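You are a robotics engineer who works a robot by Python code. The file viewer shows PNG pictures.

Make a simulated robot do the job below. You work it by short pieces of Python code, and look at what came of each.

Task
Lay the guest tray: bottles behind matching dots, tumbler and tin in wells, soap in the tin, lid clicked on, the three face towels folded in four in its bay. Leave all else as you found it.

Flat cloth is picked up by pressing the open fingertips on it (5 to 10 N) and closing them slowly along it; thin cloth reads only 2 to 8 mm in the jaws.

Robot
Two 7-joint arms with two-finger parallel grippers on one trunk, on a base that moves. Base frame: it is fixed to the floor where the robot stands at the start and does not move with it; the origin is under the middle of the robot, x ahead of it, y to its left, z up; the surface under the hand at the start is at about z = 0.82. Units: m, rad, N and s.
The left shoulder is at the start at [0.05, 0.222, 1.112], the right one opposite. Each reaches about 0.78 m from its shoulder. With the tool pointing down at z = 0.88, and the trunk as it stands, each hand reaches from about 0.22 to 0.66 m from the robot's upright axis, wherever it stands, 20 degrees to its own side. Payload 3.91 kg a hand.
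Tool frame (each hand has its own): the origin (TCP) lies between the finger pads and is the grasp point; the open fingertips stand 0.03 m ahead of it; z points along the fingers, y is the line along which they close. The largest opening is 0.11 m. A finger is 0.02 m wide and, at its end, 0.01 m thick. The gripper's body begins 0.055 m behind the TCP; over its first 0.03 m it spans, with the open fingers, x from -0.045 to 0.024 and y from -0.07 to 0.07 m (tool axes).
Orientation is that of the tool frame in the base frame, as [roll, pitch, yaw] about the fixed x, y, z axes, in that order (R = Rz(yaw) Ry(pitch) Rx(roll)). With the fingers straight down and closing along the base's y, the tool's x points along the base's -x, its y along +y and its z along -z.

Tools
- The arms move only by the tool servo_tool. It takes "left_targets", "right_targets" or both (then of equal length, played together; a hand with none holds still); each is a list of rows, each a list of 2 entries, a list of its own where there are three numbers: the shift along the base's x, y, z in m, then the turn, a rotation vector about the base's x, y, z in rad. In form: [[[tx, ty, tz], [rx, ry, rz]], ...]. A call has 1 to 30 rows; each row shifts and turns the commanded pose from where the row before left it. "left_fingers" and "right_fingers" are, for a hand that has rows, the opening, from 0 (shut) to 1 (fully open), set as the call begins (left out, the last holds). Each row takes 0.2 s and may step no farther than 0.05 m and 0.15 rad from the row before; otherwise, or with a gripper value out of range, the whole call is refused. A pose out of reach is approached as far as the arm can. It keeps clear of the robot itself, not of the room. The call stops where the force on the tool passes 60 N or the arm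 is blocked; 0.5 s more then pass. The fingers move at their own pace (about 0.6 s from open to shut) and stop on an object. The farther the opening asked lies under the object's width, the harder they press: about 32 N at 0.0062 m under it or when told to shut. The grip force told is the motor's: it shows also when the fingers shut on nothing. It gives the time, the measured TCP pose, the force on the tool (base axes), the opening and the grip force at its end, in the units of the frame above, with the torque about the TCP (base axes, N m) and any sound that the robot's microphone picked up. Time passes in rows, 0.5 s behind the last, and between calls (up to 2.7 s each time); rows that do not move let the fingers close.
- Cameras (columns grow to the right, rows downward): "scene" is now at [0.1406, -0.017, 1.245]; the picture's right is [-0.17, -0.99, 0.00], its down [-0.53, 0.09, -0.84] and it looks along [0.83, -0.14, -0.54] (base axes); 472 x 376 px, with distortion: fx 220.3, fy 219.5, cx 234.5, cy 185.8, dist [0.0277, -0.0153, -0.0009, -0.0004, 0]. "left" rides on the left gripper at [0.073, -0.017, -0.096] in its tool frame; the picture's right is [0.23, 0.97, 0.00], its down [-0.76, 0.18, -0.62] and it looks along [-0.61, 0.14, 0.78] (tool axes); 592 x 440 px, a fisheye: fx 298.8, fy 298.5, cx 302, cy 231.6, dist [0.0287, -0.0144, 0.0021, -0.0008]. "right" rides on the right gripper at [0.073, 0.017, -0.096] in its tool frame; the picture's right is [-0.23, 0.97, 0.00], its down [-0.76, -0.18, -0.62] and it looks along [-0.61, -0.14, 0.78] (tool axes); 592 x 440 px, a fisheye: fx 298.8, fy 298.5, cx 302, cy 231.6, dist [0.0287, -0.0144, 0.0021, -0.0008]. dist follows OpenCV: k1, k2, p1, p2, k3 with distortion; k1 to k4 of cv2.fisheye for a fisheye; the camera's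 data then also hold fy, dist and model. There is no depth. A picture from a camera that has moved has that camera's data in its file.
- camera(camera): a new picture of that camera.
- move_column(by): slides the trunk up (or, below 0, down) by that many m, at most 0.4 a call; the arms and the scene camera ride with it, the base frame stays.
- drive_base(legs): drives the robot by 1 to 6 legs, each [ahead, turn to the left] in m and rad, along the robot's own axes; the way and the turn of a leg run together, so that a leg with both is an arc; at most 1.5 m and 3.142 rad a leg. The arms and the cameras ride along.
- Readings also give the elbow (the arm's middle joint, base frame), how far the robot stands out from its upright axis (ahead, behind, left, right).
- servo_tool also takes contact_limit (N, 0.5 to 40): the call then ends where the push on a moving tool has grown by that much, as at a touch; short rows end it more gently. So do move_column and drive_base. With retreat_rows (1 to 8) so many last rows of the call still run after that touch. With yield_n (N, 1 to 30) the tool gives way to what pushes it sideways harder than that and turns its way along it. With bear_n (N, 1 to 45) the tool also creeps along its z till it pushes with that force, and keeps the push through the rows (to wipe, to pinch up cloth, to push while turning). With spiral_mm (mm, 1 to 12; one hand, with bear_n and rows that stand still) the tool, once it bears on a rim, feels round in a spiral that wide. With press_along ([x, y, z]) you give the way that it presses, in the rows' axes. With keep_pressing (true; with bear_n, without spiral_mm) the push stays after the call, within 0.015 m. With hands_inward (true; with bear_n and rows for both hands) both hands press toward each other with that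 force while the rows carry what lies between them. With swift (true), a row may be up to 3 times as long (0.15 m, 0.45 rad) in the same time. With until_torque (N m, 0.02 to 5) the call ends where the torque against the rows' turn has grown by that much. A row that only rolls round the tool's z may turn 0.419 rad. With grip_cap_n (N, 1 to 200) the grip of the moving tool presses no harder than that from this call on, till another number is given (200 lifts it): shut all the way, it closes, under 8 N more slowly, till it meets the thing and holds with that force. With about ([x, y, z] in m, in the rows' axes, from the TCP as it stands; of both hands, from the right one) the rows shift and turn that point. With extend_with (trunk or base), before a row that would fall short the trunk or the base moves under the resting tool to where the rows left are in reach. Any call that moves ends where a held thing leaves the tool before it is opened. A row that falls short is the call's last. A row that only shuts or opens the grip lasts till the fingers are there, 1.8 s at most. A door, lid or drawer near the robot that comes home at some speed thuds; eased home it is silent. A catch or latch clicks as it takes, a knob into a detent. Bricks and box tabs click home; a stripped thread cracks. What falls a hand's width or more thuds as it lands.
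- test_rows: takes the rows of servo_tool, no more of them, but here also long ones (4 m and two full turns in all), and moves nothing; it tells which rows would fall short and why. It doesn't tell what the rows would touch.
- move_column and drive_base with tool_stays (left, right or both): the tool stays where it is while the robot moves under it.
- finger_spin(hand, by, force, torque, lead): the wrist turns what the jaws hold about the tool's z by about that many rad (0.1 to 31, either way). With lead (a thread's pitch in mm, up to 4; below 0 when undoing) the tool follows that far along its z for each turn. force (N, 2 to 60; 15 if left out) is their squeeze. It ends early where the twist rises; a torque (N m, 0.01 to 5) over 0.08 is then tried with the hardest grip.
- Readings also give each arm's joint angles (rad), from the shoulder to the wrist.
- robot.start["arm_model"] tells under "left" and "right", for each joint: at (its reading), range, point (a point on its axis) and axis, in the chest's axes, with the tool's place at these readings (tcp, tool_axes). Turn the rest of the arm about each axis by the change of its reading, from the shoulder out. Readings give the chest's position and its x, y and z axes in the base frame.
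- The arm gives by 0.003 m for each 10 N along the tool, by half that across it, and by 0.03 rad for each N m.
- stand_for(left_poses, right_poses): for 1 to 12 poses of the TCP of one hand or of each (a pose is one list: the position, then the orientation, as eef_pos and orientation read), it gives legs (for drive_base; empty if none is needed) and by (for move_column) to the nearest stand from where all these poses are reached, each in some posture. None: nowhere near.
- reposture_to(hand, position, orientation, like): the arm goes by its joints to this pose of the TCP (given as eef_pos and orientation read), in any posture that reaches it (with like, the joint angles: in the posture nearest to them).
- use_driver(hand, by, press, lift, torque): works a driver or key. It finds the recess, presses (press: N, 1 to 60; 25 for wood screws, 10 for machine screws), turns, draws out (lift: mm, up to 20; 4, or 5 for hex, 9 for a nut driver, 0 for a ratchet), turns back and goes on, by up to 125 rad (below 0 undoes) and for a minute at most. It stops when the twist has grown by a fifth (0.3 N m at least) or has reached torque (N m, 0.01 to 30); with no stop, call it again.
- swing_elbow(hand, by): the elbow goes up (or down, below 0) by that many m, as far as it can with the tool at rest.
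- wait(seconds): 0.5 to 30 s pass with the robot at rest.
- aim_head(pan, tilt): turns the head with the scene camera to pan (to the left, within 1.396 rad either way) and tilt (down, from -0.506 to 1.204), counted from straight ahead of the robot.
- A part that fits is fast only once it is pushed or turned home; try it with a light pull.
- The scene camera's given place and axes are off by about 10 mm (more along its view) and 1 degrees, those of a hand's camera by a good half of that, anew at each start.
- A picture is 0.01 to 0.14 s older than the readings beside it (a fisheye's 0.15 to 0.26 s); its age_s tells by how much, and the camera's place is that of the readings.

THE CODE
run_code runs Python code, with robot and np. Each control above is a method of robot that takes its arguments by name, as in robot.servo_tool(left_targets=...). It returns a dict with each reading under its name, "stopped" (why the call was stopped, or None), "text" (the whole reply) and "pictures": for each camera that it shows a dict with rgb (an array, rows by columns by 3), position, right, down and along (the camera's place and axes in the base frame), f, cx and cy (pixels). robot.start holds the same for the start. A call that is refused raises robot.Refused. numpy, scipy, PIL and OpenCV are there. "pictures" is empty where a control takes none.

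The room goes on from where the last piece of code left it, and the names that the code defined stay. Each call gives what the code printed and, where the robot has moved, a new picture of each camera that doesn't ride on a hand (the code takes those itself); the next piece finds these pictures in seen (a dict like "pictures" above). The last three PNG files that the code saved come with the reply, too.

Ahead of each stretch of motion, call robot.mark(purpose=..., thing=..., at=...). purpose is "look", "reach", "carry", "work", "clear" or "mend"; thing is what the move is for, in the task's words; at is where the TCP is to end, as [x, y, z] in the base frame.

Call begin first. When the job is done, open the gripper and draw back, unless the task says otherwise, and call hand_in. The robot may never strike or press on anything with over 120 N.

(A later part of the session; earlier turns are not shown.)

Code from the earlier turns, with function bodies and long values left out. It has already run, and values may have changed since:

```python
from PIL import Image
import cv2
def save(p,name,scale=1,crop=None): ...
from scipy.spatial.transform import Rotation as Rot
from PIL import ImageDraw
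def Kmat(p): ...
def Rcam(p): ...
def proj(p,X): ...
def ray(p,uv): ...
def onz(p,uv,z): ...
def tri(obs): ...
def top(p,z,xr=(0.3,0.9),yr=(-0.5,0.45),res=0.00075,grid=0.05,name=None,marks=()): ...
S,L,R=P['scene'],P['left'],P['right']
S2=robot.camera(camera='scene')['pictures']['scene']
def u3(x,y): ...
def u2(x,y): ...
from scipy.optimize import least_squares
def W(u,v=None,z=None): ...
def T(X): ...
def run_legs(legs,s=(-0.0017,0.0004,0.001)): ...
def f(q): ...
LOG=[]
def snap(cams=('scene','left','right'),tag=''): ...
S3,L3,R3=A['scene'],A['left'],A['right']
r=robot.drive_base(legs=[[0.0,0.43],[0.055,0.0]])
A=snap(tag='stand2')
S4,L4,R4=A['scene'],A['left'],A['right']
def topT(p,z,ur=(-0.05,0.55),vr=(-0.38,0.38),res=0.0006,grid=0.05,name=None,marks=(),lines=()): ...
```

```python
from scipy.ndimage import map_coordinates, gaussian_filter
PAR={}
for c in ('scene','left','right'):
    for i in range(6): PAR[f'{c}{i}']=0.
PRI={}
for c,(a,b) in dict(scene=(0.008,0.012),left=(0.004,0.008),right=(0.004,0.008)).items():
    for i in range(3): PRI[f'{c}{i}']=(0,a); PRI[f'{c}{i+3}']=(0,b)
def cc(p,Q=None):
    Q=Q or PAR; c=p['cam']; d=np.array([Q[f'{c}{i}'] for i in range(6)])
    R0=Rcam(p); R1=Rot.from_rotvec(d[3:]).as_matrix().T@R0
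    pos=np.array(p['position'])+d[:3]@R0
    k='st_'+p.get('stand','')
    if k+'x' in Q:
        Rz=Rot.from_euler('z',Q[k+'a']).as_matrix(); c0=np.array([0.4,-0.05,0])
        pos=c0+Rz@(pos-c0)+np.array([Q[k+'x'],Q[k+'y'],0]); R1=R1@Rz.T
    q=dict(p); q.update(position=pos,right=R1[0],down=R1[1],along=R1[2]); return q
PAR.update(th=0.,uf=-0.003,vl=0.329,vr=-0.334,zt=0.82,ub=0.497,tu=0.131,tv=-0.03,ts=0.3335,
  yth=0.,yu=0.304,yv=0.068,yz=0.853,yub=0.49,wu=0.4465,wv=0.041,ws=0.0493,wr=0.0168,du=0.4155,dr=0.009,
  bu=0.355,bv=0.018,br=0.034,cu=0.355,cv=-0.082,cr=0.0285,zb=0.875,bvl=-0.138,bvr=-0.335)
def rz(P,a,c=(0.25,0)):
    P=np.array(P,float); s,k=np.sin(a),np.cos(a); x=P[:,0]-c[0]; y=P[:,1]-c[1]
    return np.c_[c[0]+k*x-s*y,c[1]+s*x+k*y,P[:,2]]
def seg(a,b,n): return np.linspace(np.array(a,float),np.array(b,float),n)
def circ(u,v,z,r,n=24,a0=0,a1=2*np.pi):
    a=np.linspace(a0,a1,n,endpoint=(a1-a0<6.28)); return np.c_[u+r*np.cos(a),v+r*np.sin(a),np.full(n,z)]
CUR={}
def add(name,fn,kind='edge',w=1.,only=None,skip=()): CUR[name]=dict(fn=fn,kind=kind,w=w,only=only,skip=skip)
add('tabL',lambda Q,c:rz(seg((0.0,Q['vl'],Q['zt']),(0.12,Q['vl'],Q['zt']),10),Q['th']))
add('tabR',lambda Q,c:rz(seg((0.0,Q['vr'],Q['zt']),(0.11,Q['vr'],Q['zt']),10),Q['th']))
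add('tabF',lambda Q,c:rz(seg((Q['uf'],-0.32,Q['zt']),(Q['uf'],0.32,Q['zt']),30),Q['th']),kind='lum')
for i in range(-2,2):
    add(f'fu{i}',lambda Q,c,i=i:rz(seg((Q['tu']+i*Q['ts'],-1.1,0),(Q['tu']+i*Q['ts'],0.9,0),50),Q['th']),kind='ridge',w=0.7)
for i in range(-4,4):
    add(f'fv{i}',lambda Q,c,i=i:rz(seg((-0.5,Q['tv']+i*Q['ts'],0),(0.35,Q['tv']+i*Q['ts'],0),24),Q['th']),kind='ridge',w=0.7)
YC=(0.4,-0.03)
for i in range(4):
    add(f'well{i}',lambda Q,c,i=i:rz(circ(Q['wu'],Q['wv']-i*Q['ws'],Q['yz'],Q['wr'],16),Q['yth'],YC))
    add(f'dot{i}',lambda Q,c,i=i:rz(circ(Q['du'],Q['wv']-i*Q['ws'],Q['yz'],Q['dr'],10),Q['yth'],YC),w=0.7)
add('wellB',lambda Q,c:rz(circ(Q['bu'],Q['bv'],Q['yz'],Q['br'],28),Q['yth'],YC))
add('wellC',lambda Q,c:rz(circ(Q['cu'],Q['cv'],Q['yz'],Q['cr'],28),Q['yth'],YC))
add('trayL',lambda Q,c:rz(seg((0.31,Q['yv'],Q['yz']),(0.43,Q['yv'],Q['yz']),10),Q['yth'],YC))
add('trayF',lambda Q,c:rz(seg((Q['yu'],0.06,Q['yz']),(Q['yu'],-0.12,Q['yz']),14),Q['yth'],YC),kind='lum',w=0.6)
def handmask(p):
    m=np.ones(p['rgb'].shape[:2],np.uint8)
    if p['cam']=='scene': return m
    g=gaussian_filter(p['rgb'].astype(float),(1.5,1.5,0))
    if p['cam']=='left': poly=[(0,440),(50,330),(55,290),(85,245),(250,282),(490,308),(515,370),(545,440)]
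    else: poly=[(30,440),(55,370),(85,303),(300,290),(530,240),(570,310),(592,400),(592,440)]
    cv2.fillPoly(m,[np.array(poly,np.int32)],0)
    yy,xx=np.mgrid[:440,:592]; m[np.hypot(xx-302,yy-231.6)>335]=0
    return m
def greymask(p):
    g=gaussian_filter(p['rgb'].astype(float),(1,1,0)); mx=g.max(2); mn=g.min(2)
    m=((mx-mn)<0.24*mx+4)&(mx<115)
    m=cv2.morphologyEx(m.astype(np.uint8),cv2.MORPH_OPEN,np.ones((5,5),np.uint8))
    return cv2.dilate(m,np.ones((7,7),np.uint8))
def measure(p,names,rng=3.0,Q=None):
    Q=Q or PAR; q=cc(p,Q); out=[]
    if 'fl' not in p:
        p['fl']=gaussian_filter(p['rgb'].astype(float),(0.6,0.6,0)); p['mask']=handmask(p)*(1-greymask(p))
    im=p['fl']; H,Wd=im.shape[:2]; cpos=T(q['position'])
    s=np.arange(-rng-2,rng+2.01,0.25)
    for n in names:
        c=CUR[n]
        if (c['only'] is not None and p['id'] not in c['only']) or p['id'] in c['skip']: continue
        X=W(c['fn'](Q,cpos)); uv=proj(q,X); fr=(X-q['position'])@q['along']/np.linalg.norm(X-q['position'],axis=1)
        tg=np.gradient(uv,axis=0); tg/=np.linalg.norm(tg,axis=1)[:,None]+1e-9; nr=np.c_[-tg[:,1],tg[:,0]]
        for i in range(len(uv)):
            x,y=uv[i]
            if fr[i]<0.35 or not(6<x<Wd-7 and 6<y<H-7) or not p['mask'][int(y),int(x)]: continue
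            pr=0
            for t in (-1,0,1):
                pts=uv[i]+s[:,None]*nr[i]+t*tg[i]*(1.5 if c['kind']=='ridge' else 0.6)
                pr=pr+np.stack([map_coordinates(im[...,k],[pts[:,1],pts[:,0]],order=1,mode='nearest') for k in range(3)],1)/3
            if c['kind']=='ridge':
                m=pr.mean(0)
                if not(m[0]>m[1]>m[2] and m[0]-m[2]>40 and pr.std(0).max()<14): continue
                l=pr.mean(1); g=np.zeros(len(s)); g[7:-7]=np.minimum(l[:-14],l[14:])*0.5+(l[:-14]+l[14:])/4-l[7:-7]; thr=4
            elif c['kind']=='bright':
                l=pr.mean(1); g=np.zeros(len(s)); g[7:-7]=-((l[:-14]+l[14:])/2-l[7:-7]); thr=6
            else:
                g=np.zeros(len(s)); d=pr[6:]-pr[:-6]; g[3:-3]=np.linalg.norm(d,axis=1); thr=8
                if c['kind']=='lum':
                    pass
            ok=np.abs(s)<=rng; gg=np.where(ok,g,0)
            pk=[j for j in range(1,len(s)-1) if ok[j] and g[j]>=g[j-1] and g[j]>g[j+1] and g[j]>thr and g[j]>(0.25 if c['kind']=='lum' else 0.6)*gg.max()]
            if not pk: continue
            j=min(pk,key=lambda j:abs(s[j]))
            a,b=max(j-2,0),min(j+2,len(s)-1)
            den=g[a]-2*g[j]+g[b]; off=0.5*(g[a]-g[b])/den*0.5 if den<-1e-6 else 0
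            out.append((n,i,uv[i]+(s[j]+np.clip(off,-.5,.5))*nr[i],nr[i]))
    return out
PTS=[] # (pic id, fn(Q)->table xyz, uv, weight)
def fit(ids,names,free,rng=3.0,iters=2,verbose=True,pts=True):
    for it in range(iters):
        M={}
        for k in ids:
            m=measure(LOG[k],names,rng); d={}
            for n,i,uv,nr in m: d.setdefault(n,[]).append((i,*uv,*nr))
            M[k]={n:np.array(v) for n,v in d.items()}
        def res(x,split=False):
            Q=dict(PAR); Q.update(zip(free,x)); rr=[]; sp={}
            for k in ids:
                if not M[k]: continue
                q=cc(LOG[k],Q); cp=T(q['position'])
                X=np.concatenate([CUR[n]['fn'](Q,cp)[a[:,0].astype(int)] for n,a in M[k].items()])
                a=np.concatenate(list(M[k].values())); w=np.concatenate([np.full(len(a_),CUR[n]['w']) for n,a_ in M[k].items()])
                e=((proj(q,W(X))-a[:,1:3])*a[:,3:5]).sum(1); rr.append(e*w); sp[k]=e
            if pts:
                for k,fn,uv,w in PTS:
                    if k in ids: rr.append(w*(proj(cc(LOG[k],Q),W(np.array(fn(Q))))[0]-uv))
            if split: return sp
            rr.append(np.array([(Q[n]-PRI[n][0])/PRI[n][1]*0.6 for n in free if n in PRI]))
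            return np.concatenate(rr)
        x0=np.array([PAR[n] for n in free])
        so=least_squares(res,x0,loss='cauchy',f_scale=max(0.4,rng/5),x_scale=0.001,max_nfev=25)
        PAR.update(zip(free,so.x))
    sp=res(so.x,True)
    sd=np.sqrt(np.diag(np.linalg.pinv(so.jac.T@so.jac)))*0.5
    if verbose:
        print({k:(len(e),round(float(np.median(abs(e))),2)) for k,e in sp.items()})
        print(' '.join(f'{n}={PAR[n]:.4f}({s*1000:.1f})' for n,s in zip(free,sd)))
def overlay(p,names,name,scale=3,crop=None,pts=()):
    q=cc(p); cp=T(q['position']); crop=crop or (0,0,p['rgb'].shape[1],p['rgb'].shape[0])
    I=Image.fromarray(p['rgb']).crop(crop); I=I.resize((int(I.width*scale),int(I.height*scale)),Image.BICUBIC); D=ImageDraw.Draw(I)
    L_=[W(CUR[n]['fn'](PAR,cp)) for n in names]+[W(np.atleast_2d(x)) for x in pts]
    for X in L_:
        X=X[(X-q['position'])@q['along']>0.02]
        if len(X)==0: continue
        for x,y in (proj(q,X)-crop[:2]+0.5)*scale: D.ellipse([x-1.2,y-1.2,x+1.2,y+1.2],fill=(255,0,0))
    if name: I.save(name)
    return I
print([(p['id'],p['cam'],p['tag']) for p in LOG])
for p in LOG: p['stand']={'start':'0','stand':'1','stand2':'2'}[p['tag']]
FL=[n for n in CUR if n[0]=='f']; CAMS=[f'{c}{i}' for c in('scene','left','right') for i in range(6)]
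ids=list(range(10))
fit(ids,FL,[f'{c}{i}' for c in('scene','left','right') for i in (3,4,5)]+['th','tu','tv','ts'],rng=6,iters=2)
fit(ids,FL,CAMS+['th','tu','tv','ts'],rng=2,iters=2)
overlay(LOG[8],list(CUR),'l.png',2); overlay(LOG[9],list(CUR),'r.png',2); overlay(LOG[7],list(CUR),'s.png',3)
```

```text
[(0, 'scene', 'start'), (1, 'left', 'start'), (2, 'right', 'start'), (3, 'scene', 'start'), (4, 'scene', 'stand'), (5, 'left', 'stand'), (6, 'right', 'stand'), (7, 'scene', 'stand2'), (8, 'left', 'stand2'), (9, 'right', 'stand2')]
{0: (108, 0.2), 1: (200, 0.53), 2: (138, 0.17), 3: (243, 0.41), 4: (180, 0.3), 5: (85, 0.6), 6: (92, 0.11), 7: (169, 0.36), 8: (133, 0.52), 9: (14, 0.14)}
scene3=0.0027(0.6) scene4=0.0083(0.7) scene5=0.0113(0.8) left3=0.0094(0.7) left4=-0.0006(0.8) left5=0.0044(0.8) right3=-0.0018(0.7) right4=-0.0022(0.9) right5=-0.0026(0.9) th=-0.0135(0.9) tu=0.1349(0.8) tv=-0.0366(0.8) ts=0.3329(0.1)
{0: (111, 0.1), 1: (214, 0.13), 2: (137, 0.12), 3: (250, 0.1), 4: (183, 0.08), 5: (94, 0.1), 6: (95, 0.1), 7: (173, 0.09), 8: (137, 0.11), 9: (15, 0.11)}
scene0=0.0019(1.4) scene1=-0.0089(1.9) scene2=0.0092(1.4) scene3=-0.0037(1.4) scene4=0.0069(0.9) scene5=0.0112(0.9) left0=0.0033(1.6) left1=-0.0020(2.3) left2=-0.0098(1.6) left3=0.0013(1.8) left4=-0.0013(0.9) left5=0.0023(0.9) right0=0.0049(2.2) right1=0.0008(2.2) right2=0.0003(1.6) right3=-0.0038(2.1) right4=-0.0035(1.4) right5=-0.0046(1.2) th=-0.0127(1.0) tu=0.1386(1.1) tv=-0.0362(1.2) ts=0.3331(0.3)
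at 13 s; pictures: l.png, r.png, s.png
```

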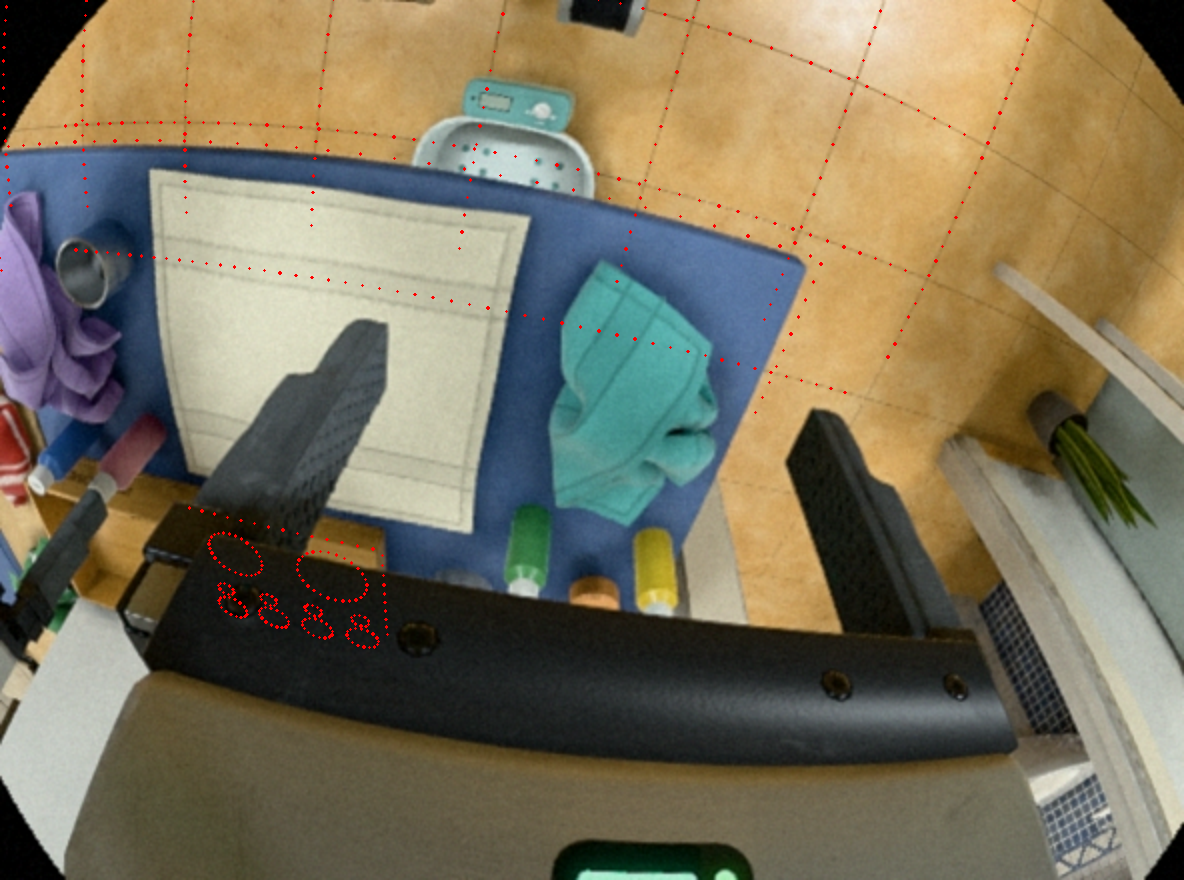

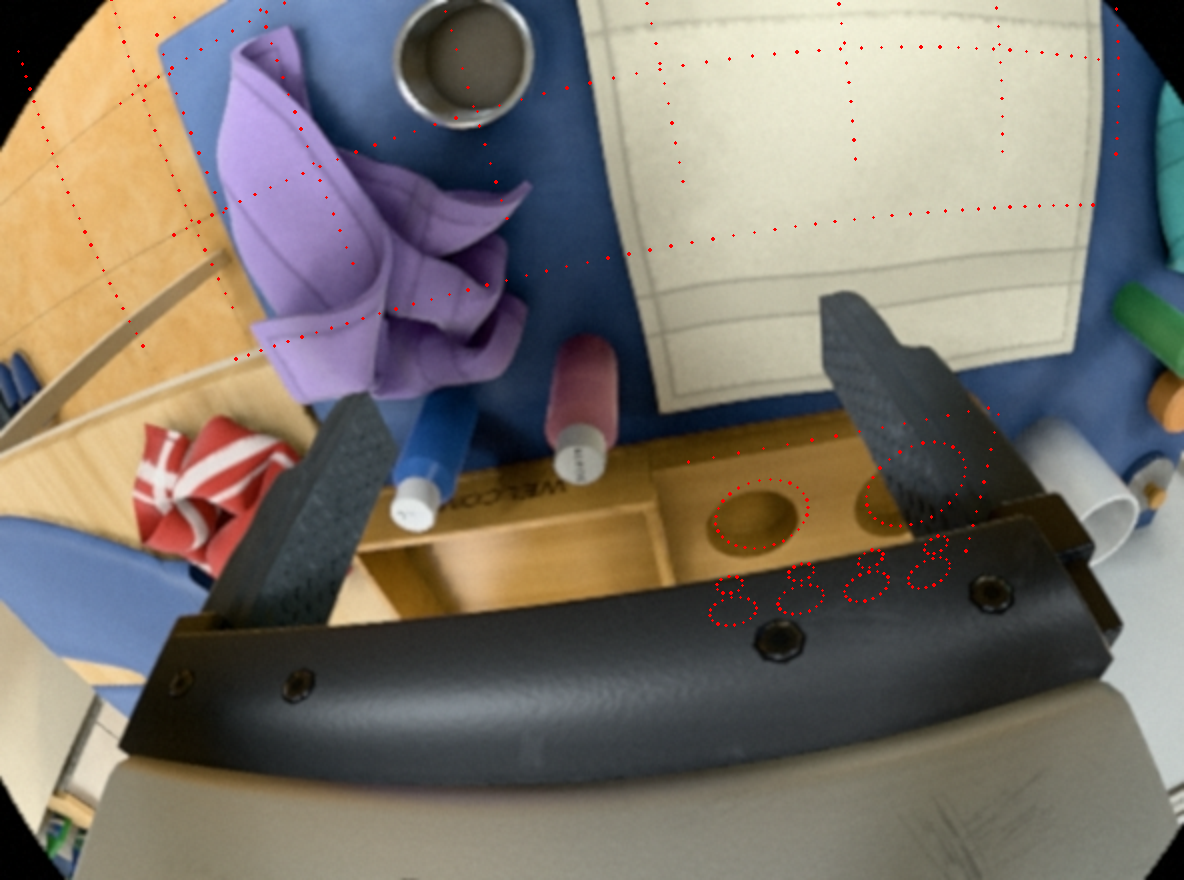

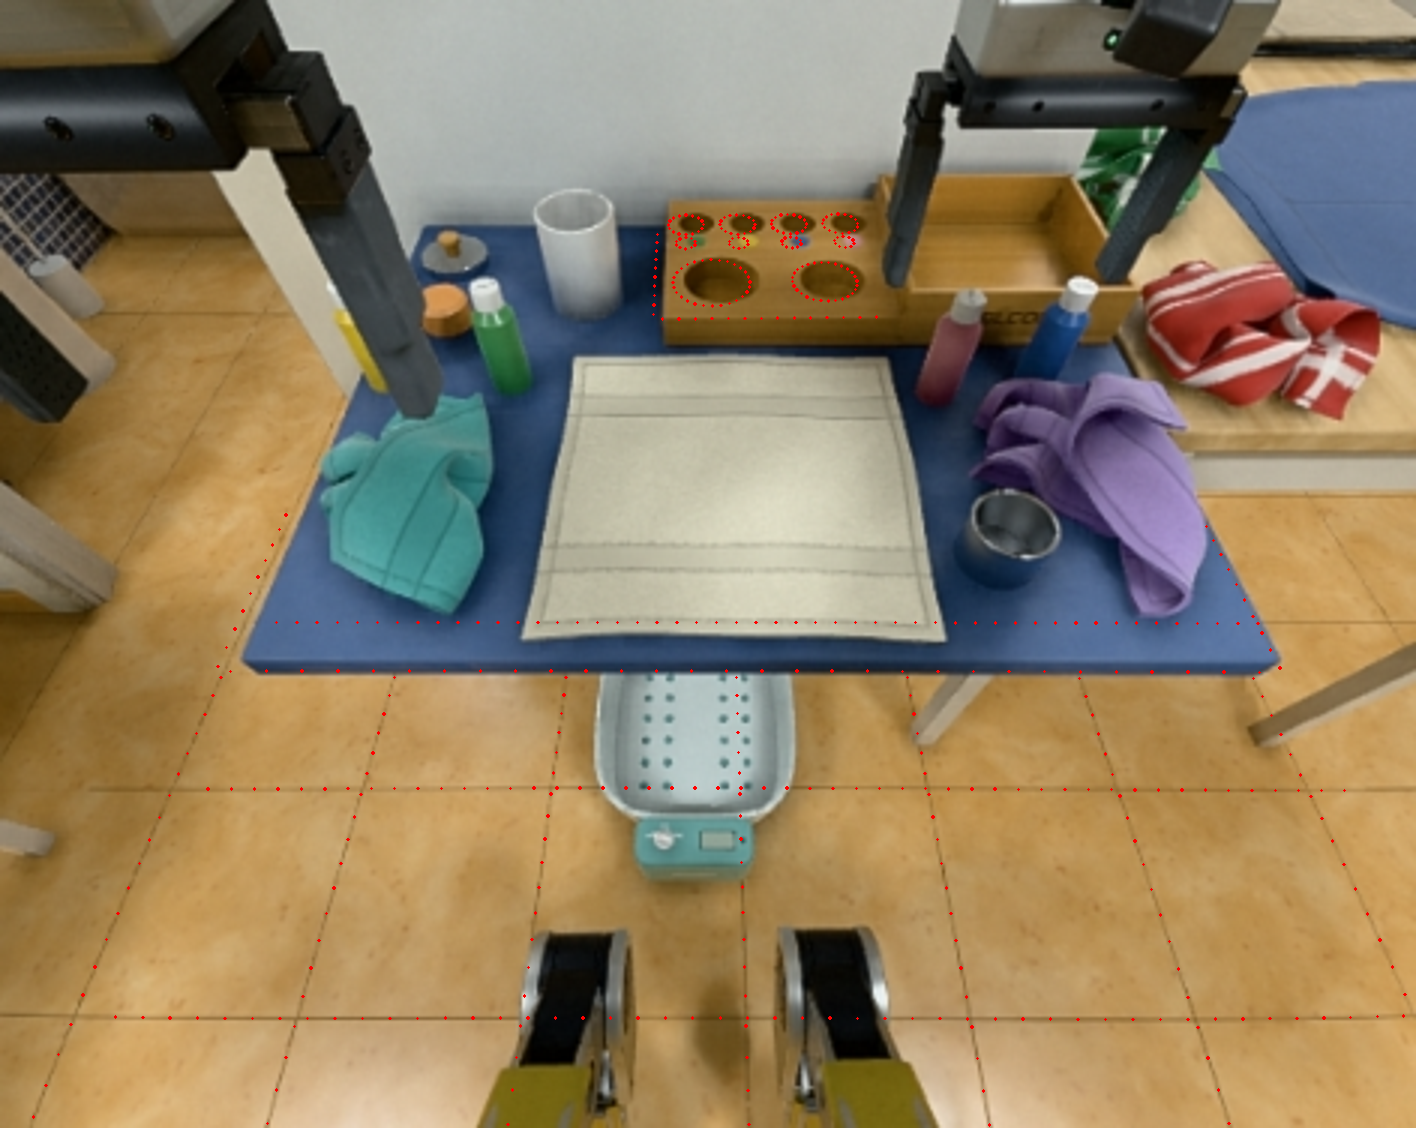

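```python
def triT(obs):
    X,e=tri([(cc(LOG[k]),uv) for k,uv in obs]); return T(X),[x.tolist() for x in e]
print('FL',triT([(7,u3(522,639)),(8,u2(531,216)),(5,u2(776,144)),(4,u3(277,767)),(2,u2(1059,174)),(1,u2(448,416))]))
print('FR',triT([(7,u3(947,641)),(8,u2(149,168)),(5,u2(339,235)),(4,u3(709,596)),(2,u2(585,307))]))
print('BL',triT([(7,u3(574,356)),(8,u2(472,533)),(5,u2(786,497)),(4,u3(246,444)),(9,u2(1074,352))]))
print('BR',triT([(7,u3(888,357)),(5,u2(466,540)),(4,u3(582,351)),(9,u2(659,414))]))
print('tabFL',triT([(7,u3(242,659)),(8,u2(806,267)),(5,u2(1022,118)),(3,u3(362,499))]))
print('tabFR',triT([(7,u3(1280,660)),(9,u2(159,48)),(6,u2(518,146)),(4,u3(971,509))]))
print('wellC',triT([(7,u3(833,279)),(9,u2(753,523)),(6,u2(1140,431)),(4,u3(500,289))]))
print('wellB',triT([(7,u3(722,279)),(5,u2(645,595)),(3,u3(697,179))]))
print('well3',triT([(7,u3(848,223)),(6,u2(1118,520)),(4,u3(500,230)),(3,u3(793,128))]))
print('dot2',triT([(7,u3(800,241)),(6,u2(1163,467)),(4,u3(457,259)),(3,u3(757,146))]))
```

```text
FL (array([0.0199, 0.1472, 0.8236]), [[-1.4, -0.4], [-0.4, 0.3], [-1.5, -0.2], [-1.8, -0.4], [-2.4, -1.1], [-0.3, -0.4]])
FR (array([ 0.0151, -0.1255,  0.8231]), [[-1.0, -0.2], [0.4, 0.2], [-0.9, -0.4], [-0.5, -0.6], [-2.1, -0.7]])
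BL (array([0.292 , 0.1395, 0.8261]), [[-0.9, -0.5], [-0.7, 0.2], [-0.8, -1.0], [-1.4, -0.5], [-1.9, -0.8]])
BR (array([ 0.2912, -0.134 ,  0.821 ]), [[-0.6, 0.1], [-0.6, -0.8], [-0.8, -0.5], [-1.7, 0.2]])
tabFL (array([0.01  , 0.3215, 0.82  ]), [[-1.3, -0.5], [-1.5, 0.0], [-1.7, -0.7], [-1.0, 0.1]])
tabFR (array([ 0.002 , -0.3345,  0.8169]), [[-1.0, 0.1], [-0.3, -0.4], [-2.3, 0.0], [-0.6, -0.6]])
wellC (array([ 0.3585, -0.0893,  0.8534]), [[-0.3, -0.4], [-1.4, -0.6], [-0.3, -0.8], [-0.3, -0.4]])
wellB (array([0.3632, 0.0094, 0.8497]), [[-0.5, 0.2], [-1.2, 0.4], [-0.3, 0.0]])
well3 (array([ 0.4473, -0.1149,  0.8532]), [[0.0, -0.2], [-0.7, -1.0], [-0.3, -0.2], [0.1, -0.3]])
dot2 (array([ 0.4171, -0.0666,  0.853 ]), [[0.1, -0.0], [-0.7, -0.9], [-0.2, 0.0], [-0.1, -0.6]])
at 13 s; pictures: none, as the robot has not moved
```

```python
PAR.update(uf=0.005,vl=0.326,vr=-0.331,yth=-0.0127,wu=0.4485,wv=0.033,du=0.4175,bu=0.359,bv=0.0105,cu=0.359,cv=-0.089,yv=0.0605,yu=0.306)
TRAY=[n for n in CUR if n[:3] in('wel','dot','tra')]; TAB=['tabL','tabR','tabF']
TP=['yth','yu','yv','yz','wu','wv','ws','wr','du','dr','bu','bv','br','cu','cv','cr']
fit(ids,TRAY+TAB,TP+['uf','vl','vr','zt'],rng=2.5,iters=2)
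GEN=['th','tu','tv','ts','uf','vl','vr','zt']
fit(ids,FL+TRAY+TAB,CAMS+GEN+TP,rng=1.5,iters=2)
overlay(LOG[7],TRAY+TAB,'s.png',6,crop=(200,50,400,130)); overlay(LOG[9],TRAY+TAB,'r.png',2);overlay(LOG[5],TRAY+TAB,'l.png',2)
```

```text
{0: (221, 0.14), 1: (42, 0.51), 2: (31, 0.85), 3: (225, 0.14), 4: (139, 0.28), 5: (65, 0.31), 6: (86, 1.35), 7: (232, 0.19), 8: (38, 0.22), 9: (46, 0.83)}
yth=-0.0094(3.8) yu=0.3085(0.6) yv=0.0601(0.3) yz=0.8503(0.4) wu=0.4530(0.8) wv=0.0314(0.4) ws=0.0489(0.2) wr=0.0164(0.2) du=0.4251(1.0) dr=0.0091(0.4) bu=0.3629(0.7) bv=0.0088(0.3) br=0.0331(0.2) cu=0.3632(0.7) cv=-0.0897(0.3) cr=0.0283(0.2) uf=0.0066(0.2) vl=0.3231(0.3) vr=-0.3419(0.5) zt=0.8149(0.4)
{0: (328, 0.12), 1: (258, 0.14), 2: (165, 0.16), 3: (480, 0.11), 4: (323, 0.12), 5: (159, 0.14), 6: (187, 0.15), 7: (407, 0.11), 8: (174, 0.14), 9: (59, 0.13)}
scene0=0.0001(0.5) scene1=-0.0110(0.8) scene2=0.0089(0.5) scene3=-0.0045(0.6) scene4=0.0079(0.6) scene5=0.0110(0.6) left0=0.0014(0.5) left1=-0.0020(0.8) left2=-0.0101(0.6) left3=0.0006(0.8) left4=-0.0004(0.6) left5=0.0029(0.6) right0=0.0032(0.6) right1=0.0007(0.8) right2=0.0015(0.7) right3=-0.0041(0.9) right4=-0.0028(0.7) right5=-0.0042(0.7) th=-0.0128(0.7) tu=0.1394(0.7) tv=-0.0365(0.6) ts=0.3333(0.2) uf=0.0058(0.6) vl=0.3206(0.6) vr=-0.3386(0.7) zt=0.8189(0.8) yth=-0.0136(3.4) yu=0.3085(0.9) yv=0.0607(0.7) yz=0.8510(0.9) wu=0.4547(1.0) wv=0.0326(0.7) ws=0.0490(0.2) wr=0.0164(0.2) du=0.4259(1.2) dr=0.0092(0.4) bu=0.3645(1.0) bv=0.0091(0.7) br=0.0335(0.2) cu=0.3646(0.9) cv=-0.0898(0.7) cr=0.0286(0.1)
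at 13 s; pictures: s.png, r.png, l.png
```

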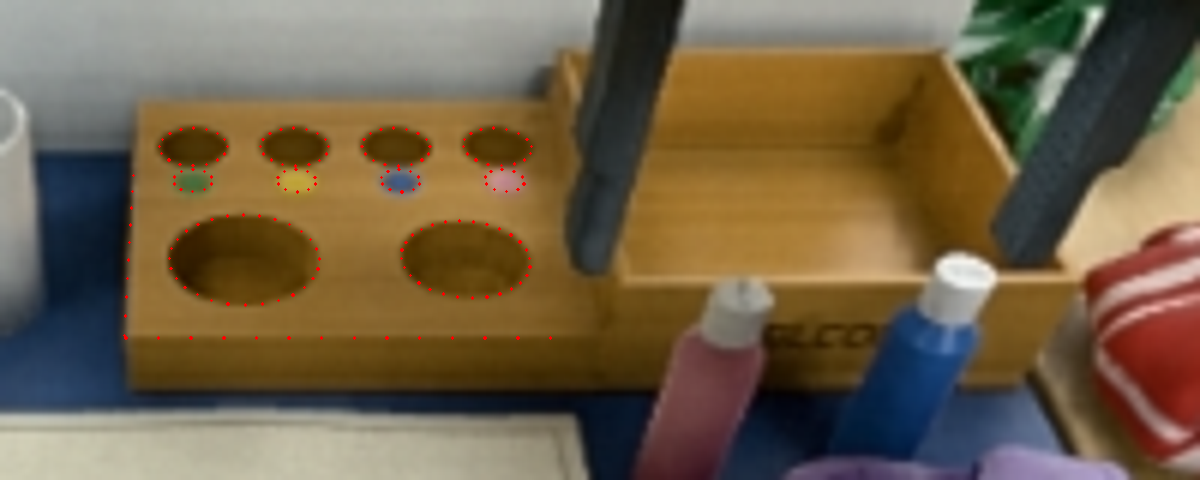

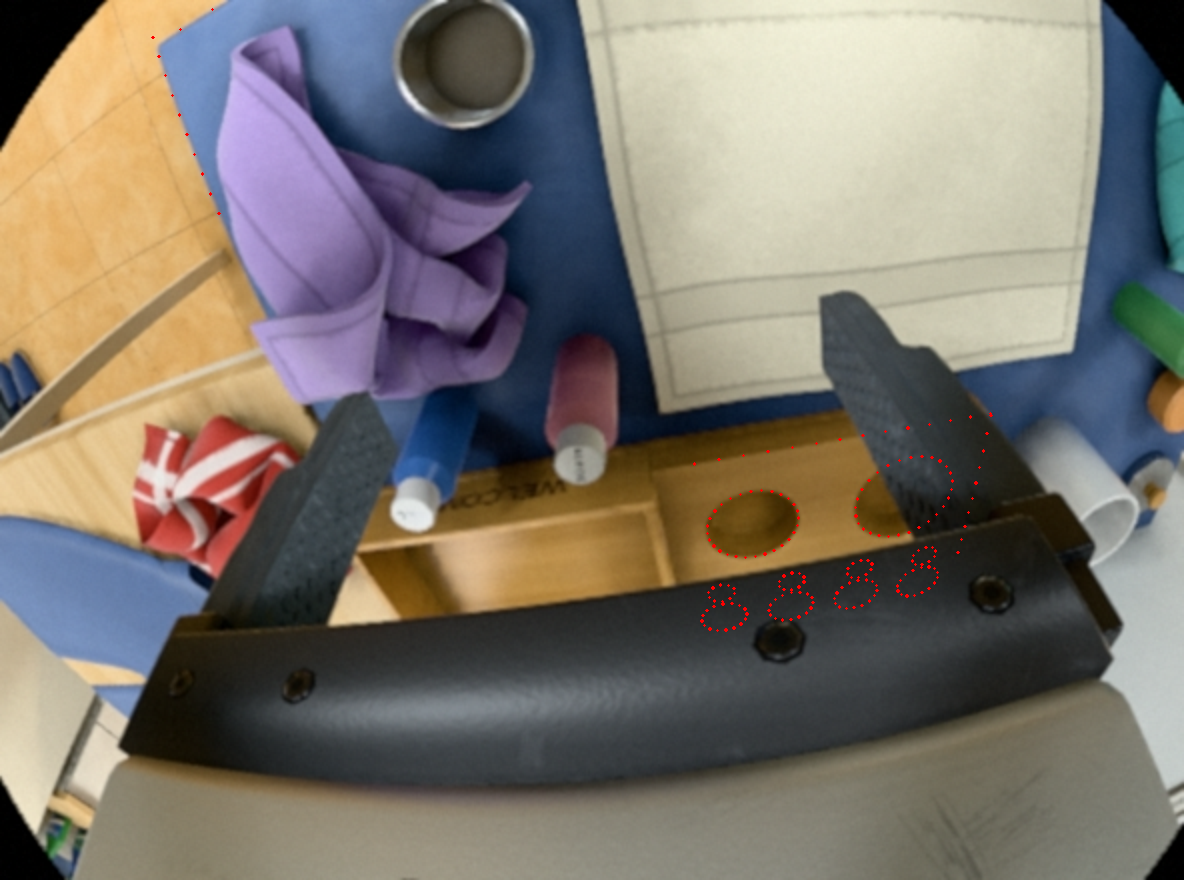

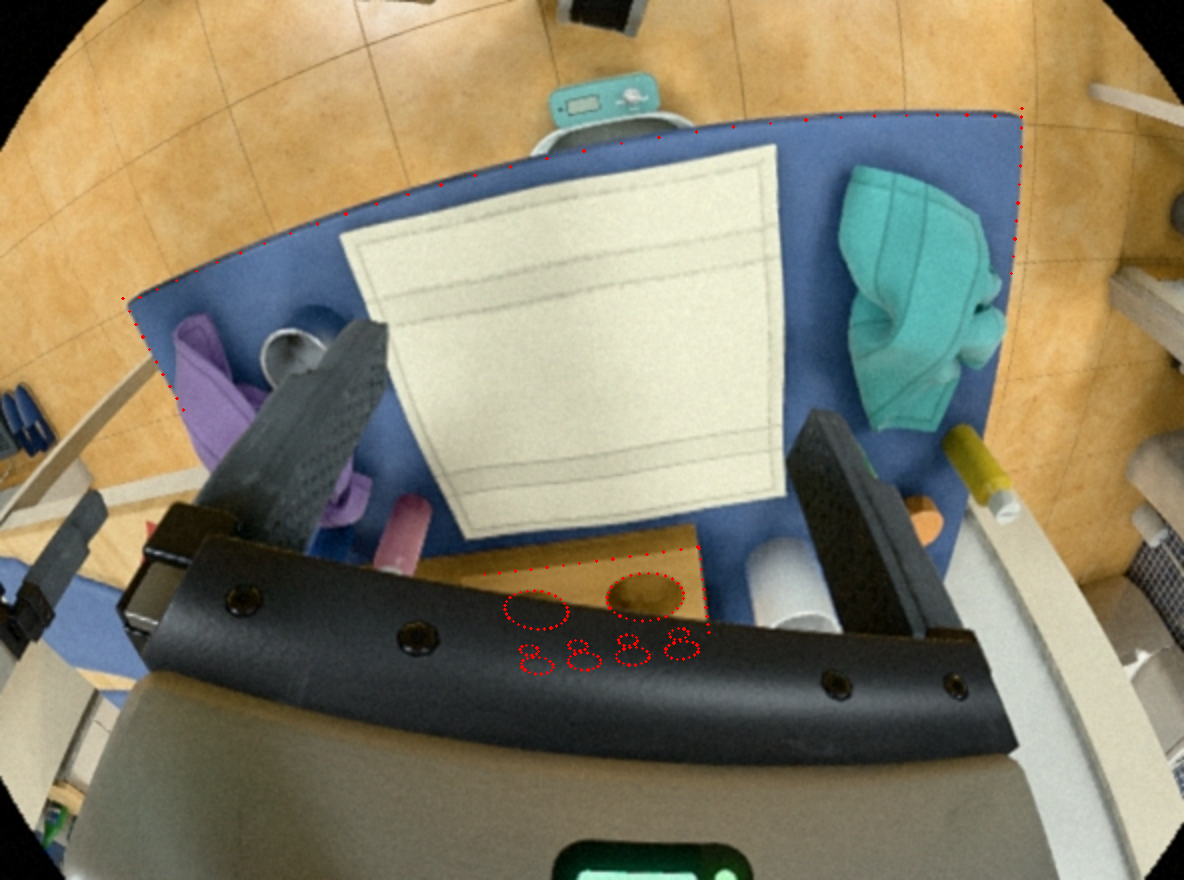

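```python
print('green cap',triT([(7,u3(484,286)),(4,u3(90,405)),(3,u3(510,182)),(0,u3(414,558))]))
print('yellow cap',triT([(5,u2(1006,512)),(0,u3(289,579))]))
print('pink cap',triT([(7,u3(971,296)),(9,u2(580,465)),(6,u2(1092,422)),(4,u3(622,273))]))
print('blue cap',triT([(7,u3(1081,286)),(9,u2(412,513)),(4,u3(716,238)),(3,u3(995,142))]))
print('tumbler',triT([(7,u3(573,210)),(4,u3(181,291)),(3,u3(565,124)),(0,u3(470,503))]))
print('tin',triT([(7,u3(1014,526)),(9,u2(463,60)),(6,u2(928,103)),(4,u3(729,469)),(2,u2(550,472))]))
print('soap',triT([(7,u3(441,301)),(3,u3(454,218)),(0,u3(361,586))]))
print('knob',triT([(7,u3(447,237)),(3,u3(445,168)),(0,u3(356,543)),(9,u2(1156,497))]))
def sil(u,v,r,z0,z1,c,side,n=8,r1=None):
    d=np.array([c[0]-u,c[1]-v]); D=np.linalg.norm(d); a=np.arctan2(d[1],d[0])+side*np.arccos(min(r/D,1))
    r1=r if r1 is None else r1
    return seg((u+r*np.cos(a),v+r*np.sin(a),z0),(u+r1*np.cos(a),v+r1*np.sin(a),z1),n)
def arc(u,v,z,r,c,far=False,n=8,half=1.1):
    a=np.arctan2(c[1]-v,c[0]-u)+(np.pi if far else 0); return circ(u,v,z,r,n,a-half,a+half)
save(LOG[9],'r.png',6,crop=(170,150,340,290))
save(LOG[0],'s.png',10,crop=(85,155,180,230))
save(LOG[7],'s2.png',10,crop=(105,55,215,140))
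```

```text
green cap (array([0.265 , 0.1871, 0.9113]), [[0.2, 0.3], [-1.1, -0.9], [-0.0, 0.2], [0.3, 0.3]])
yellow cap (array([0.2687, 0.2925, 0.9105]), [[0.0, 0.0], [0.0, 0.0]])
pink cap (array([ 0.2464, -0.1652,  0.9129]), [[0.1, 0.4], [0.1, -0.1], [0.8, 1.4], [0.1, 0.4]])
blue cap (array([ 0.2572, -0.2476,  0.9133]), [[0.3, -0.0], [1.1, 0.4], [-0.2, 0.4], [0.5, -0.2]])
tumbler (array([0.3817, 0.1343, 0.903 ]), [[0.3, 0.4], [-0.5, -0.4], [0.2, 0.2], [-0.3, -0.1]])
tin (array([ 0.0829, -0.1734,  0.8584]), [[-0.0, -0.4], [-0.2, -0.6], [0.1, 0.7], [0.1, 0.2], [-0.0, -0.4]])
soap (array([0.3436, 0.2568, 0.8442]), [[0.1, 0.1], [0.0, -0.1], [-0.1, 0.0]])
knob (array([0.4365, 0.268 , 0.847 ]), [[0.4, 0.5], [-0.0, 0.2], [-0.1, -0.1], [0.4, 0.6]])
at 13 s; pictures: r.png, s.png, s2.png
```

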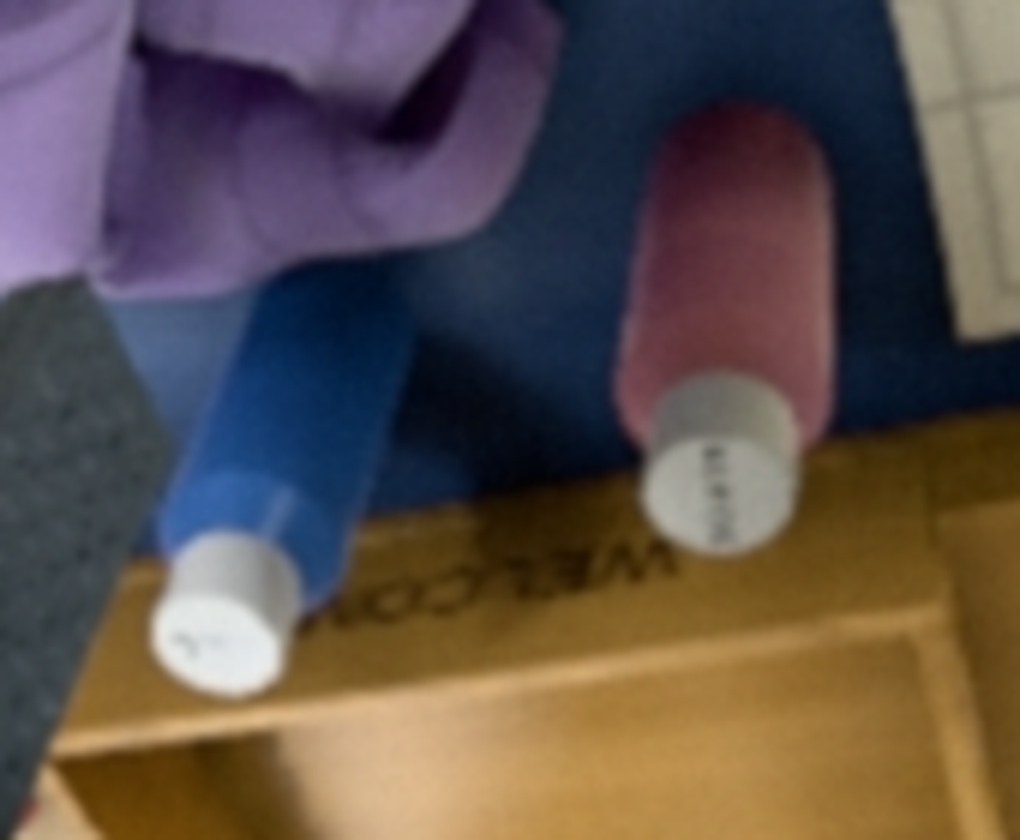

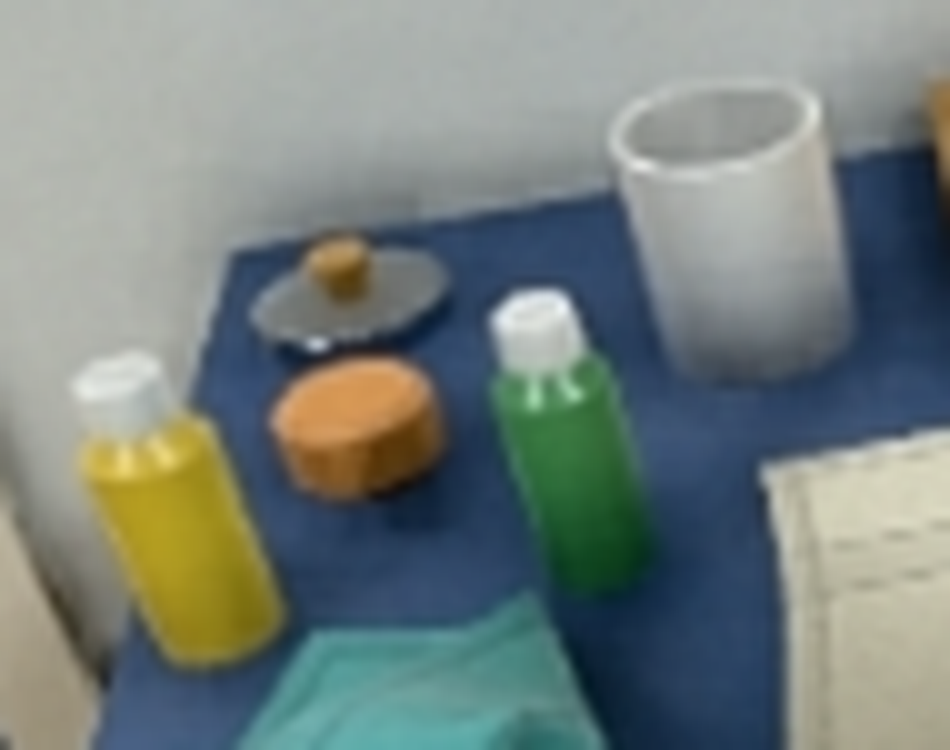

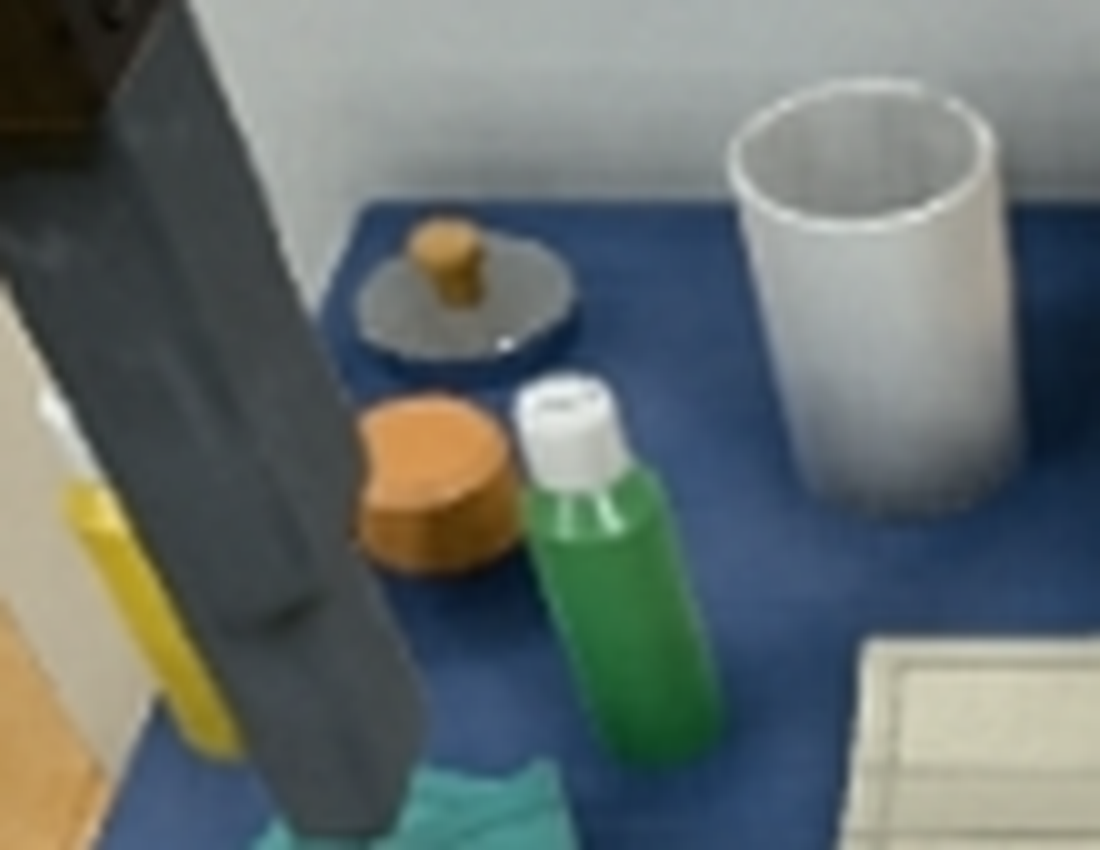

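```python
PAR.update(Gu=0.265,Gv=0.1871,Yu=0.2687,Yv=0.2925,Pu=0.2464,Pv=-0.1652,Bu=0.2572,Bv=-0.2476,rb=0.0145,rc=0.0095,zc=0.912,
 Mu=0.3817,Mv=0.1343,Mz=0.903,Mr=0.031,Mr0=0.031,Mri=0.030,Nu=0.0829,Nv=-0.1734,Nz=0.858,Nr=0.0275,Su=0.3436,Sv=0.2568,Sz=0.844,Sr=0.022,
 Lu=0.4365,Lv=0.268,Lz=0.828,Lr=0.029,Kz=0.847,Kr=0.009)
OBJ={}
for b in 'GYPB':
    for sd in (-1,1):
        add(f'{b}s{sd}',lambda Q,c,b=b,sd=sd:sil(Q[b+'u'],Q[b+'v'],Q['rb'],Q['zt']+0.008,Q['zt']+0.062,c,sd))
        add(f'{b}c{sd}',lambda Q,c,b=b,sd=sd:sil(Q[b+'u'],Q[b+'v'],Q['rc'],Q['zc']-0.008,Q['zc']-0.002,c,sd,3))
    add(f'{b}top',lambda Q,c,b=b:arc(Q[b+'u'],Q[b+'v'],Q['zc'],Q['rc'],c,True,6))
    add(f'{b}bot',lambda Q,c,b=b:arc(Q[b+'u'],Q[b+'v'],Q['zt']+0.001,Q['rb'],c,False,6))
    OBJ[b]=[f'{b}s1',f'{b}s-1',f'{b}c1',f'{b}c-1',f'{b}top',f'{b}bot']
for sd in (-1,1):
    add(f'Ms{sd}',lambda Q,c,sd=sd:sil(Q['Mu'],Q['Mv'],Q['Mr0'],Q['zt']+0.006,Q['Mz']-0.006,c,sd,10,Q['Mr']))
    add(f'Ss{sd}',lambda Q,c,sd=sd:sil(Q['Su'],Q['Sv'],Q['Sr'],Q['zt']+0.005,Q['Sz']-0.005,c,sd,4))
add('Mtop',lambda Q,c:circ(Q['Mu'],Q['Mv'],Q['Mz'],Q['Mri'],24),kind='bright')
add('Stop',lambda Q,c:arc(Q['Su'],Q['Sv'],Q['Sz'],Q['Sr'],c,True,8))
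add('Sbot',lambda Q,c:arc(Q['Su'],Q['Sv'],Q['zt']+0.001,Q['Sr'],c,False,8))
add('Ltop',lambda Q,c:circ(Q['Lu'],Q['Lv'],Q['Lz'],Q['Lr'],24))
add('Ktop',lambda Q,c:arc(Q['Lu'],Q['Lv'],Q['Kz'],Q['Kr'],c,True,6,1.5))
add('Ntop',lambda Q,c:circ(Q['Nu'],Q['Nv'],Q['Nz'],Q['Nr'],28),kind='bright')
OBJ.update(M=['Ms1','Ms-1','Mtop'],S=['Ss1','Ss-1','Stop','Sbot'],L=['Ltop','Ktop'],N=['Ntop'])
fit(ids,sum([OBJ[b] for b in 'GYPB'],[]),[b+k for b in 'GYPB' for k in 'uv']+['rb','rc','zc'],rng=1.5,iters=3)
fit(ids,OBJ['M']+OBJ['S'],['Mu','Mv','Mz','Mr','Mr0','Mri','Su','Sv','Sz','Sr'],rng=1.5,iters=3)
sv={p['id']:p['mask'] for p in LOG}
for p in LOG: p['mask']=handmask(p)
fit([0,2,3,4,6,7,8,9],OBJ['N'],['Nu','Nv','Nz','Nr'],rng=2,iters=3)
fit([0,3,7,9],OBJ['L'],['Lu','Lv','Lz','Lr','Kz','Kr'],rng=1.5,iters=3)
for p in LOG: p['mask']=sv[p['id']]
ALLO=sum(OBJ.values(),[])
overlay(LOG[0],ALLO,'s.png',10,crop=(85,155,180,230)); overlay(LOG[9],ALLO,'r.png',4,crop=(170,0,350,280)); overlay(LOG[2],ALLO,'r2.png',10,crop=(235,185,315,265))
```

```text
{0: (80, 0.33), 2: (39, 0.54), 3: (80, 0.27), 4: (95, 0.29), 5: (52, 0.61), 6: (38, 0.56), 7: (106, 0.28), 8: (91, 0.46), 9: (77, 0.45)}
Gu=0.2660(0.3) Gv=0.1888(0.2) Yu=0.2699(0.5) Yv=0.2926(0.3) Pu=0.2473(0.2) Pv=-0.1655(0.1) Bu=0.2593(0.3) Bv=-0.2497(0.2) rb=0.0157(0.1) rc=0.0105(0.2) zc=0.9121(0.3)
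{0: (63, 0.16), 2: (12, 0.58), 3: (63, 0.16), 4: (58, 0.2), 5: (16, 0.29), 7: (56, 0.14), 9: (34, 0.21)}
Mu=0.3780(0.5) Mv=0.1339(0.2) Mz=0.9055(0.3) Mr=0.0330(0.3) Mr0=0.0320(0.3) Mri=0.0317(0.2) Su=0.3475(0.4) Sv=0.2601(0.4) Sz=0.8448(0.6) Sr=0.0209(0.3)
{0: (28, 0.18), 2: (26, 0.21), 3: (28, 0.21), 4: (28, 0.08), 6: (28, 0.16), 7: (28, 0.12), 8: (28, 0.23), 9: (22, 0.49)}
Nu=0.0828(0.2) Nv=-0.1733(0.1) Nz=0.8604(0.2) Nr=0.0265(0.1)
{0: (30, 0.16), 3: (28, 0.21), 7: (29, 0.15), 9: (21, 0.18)}
Lu=0.4383(1.1) Lv=0.2681(0.6) Lz=0.8310(0.7) Lr=0.0313(0.3) Kz=0.8471(1.4) Kr=0.0109(1.5)
at 13 s; pictures: s.png, r.png, r2.png
```

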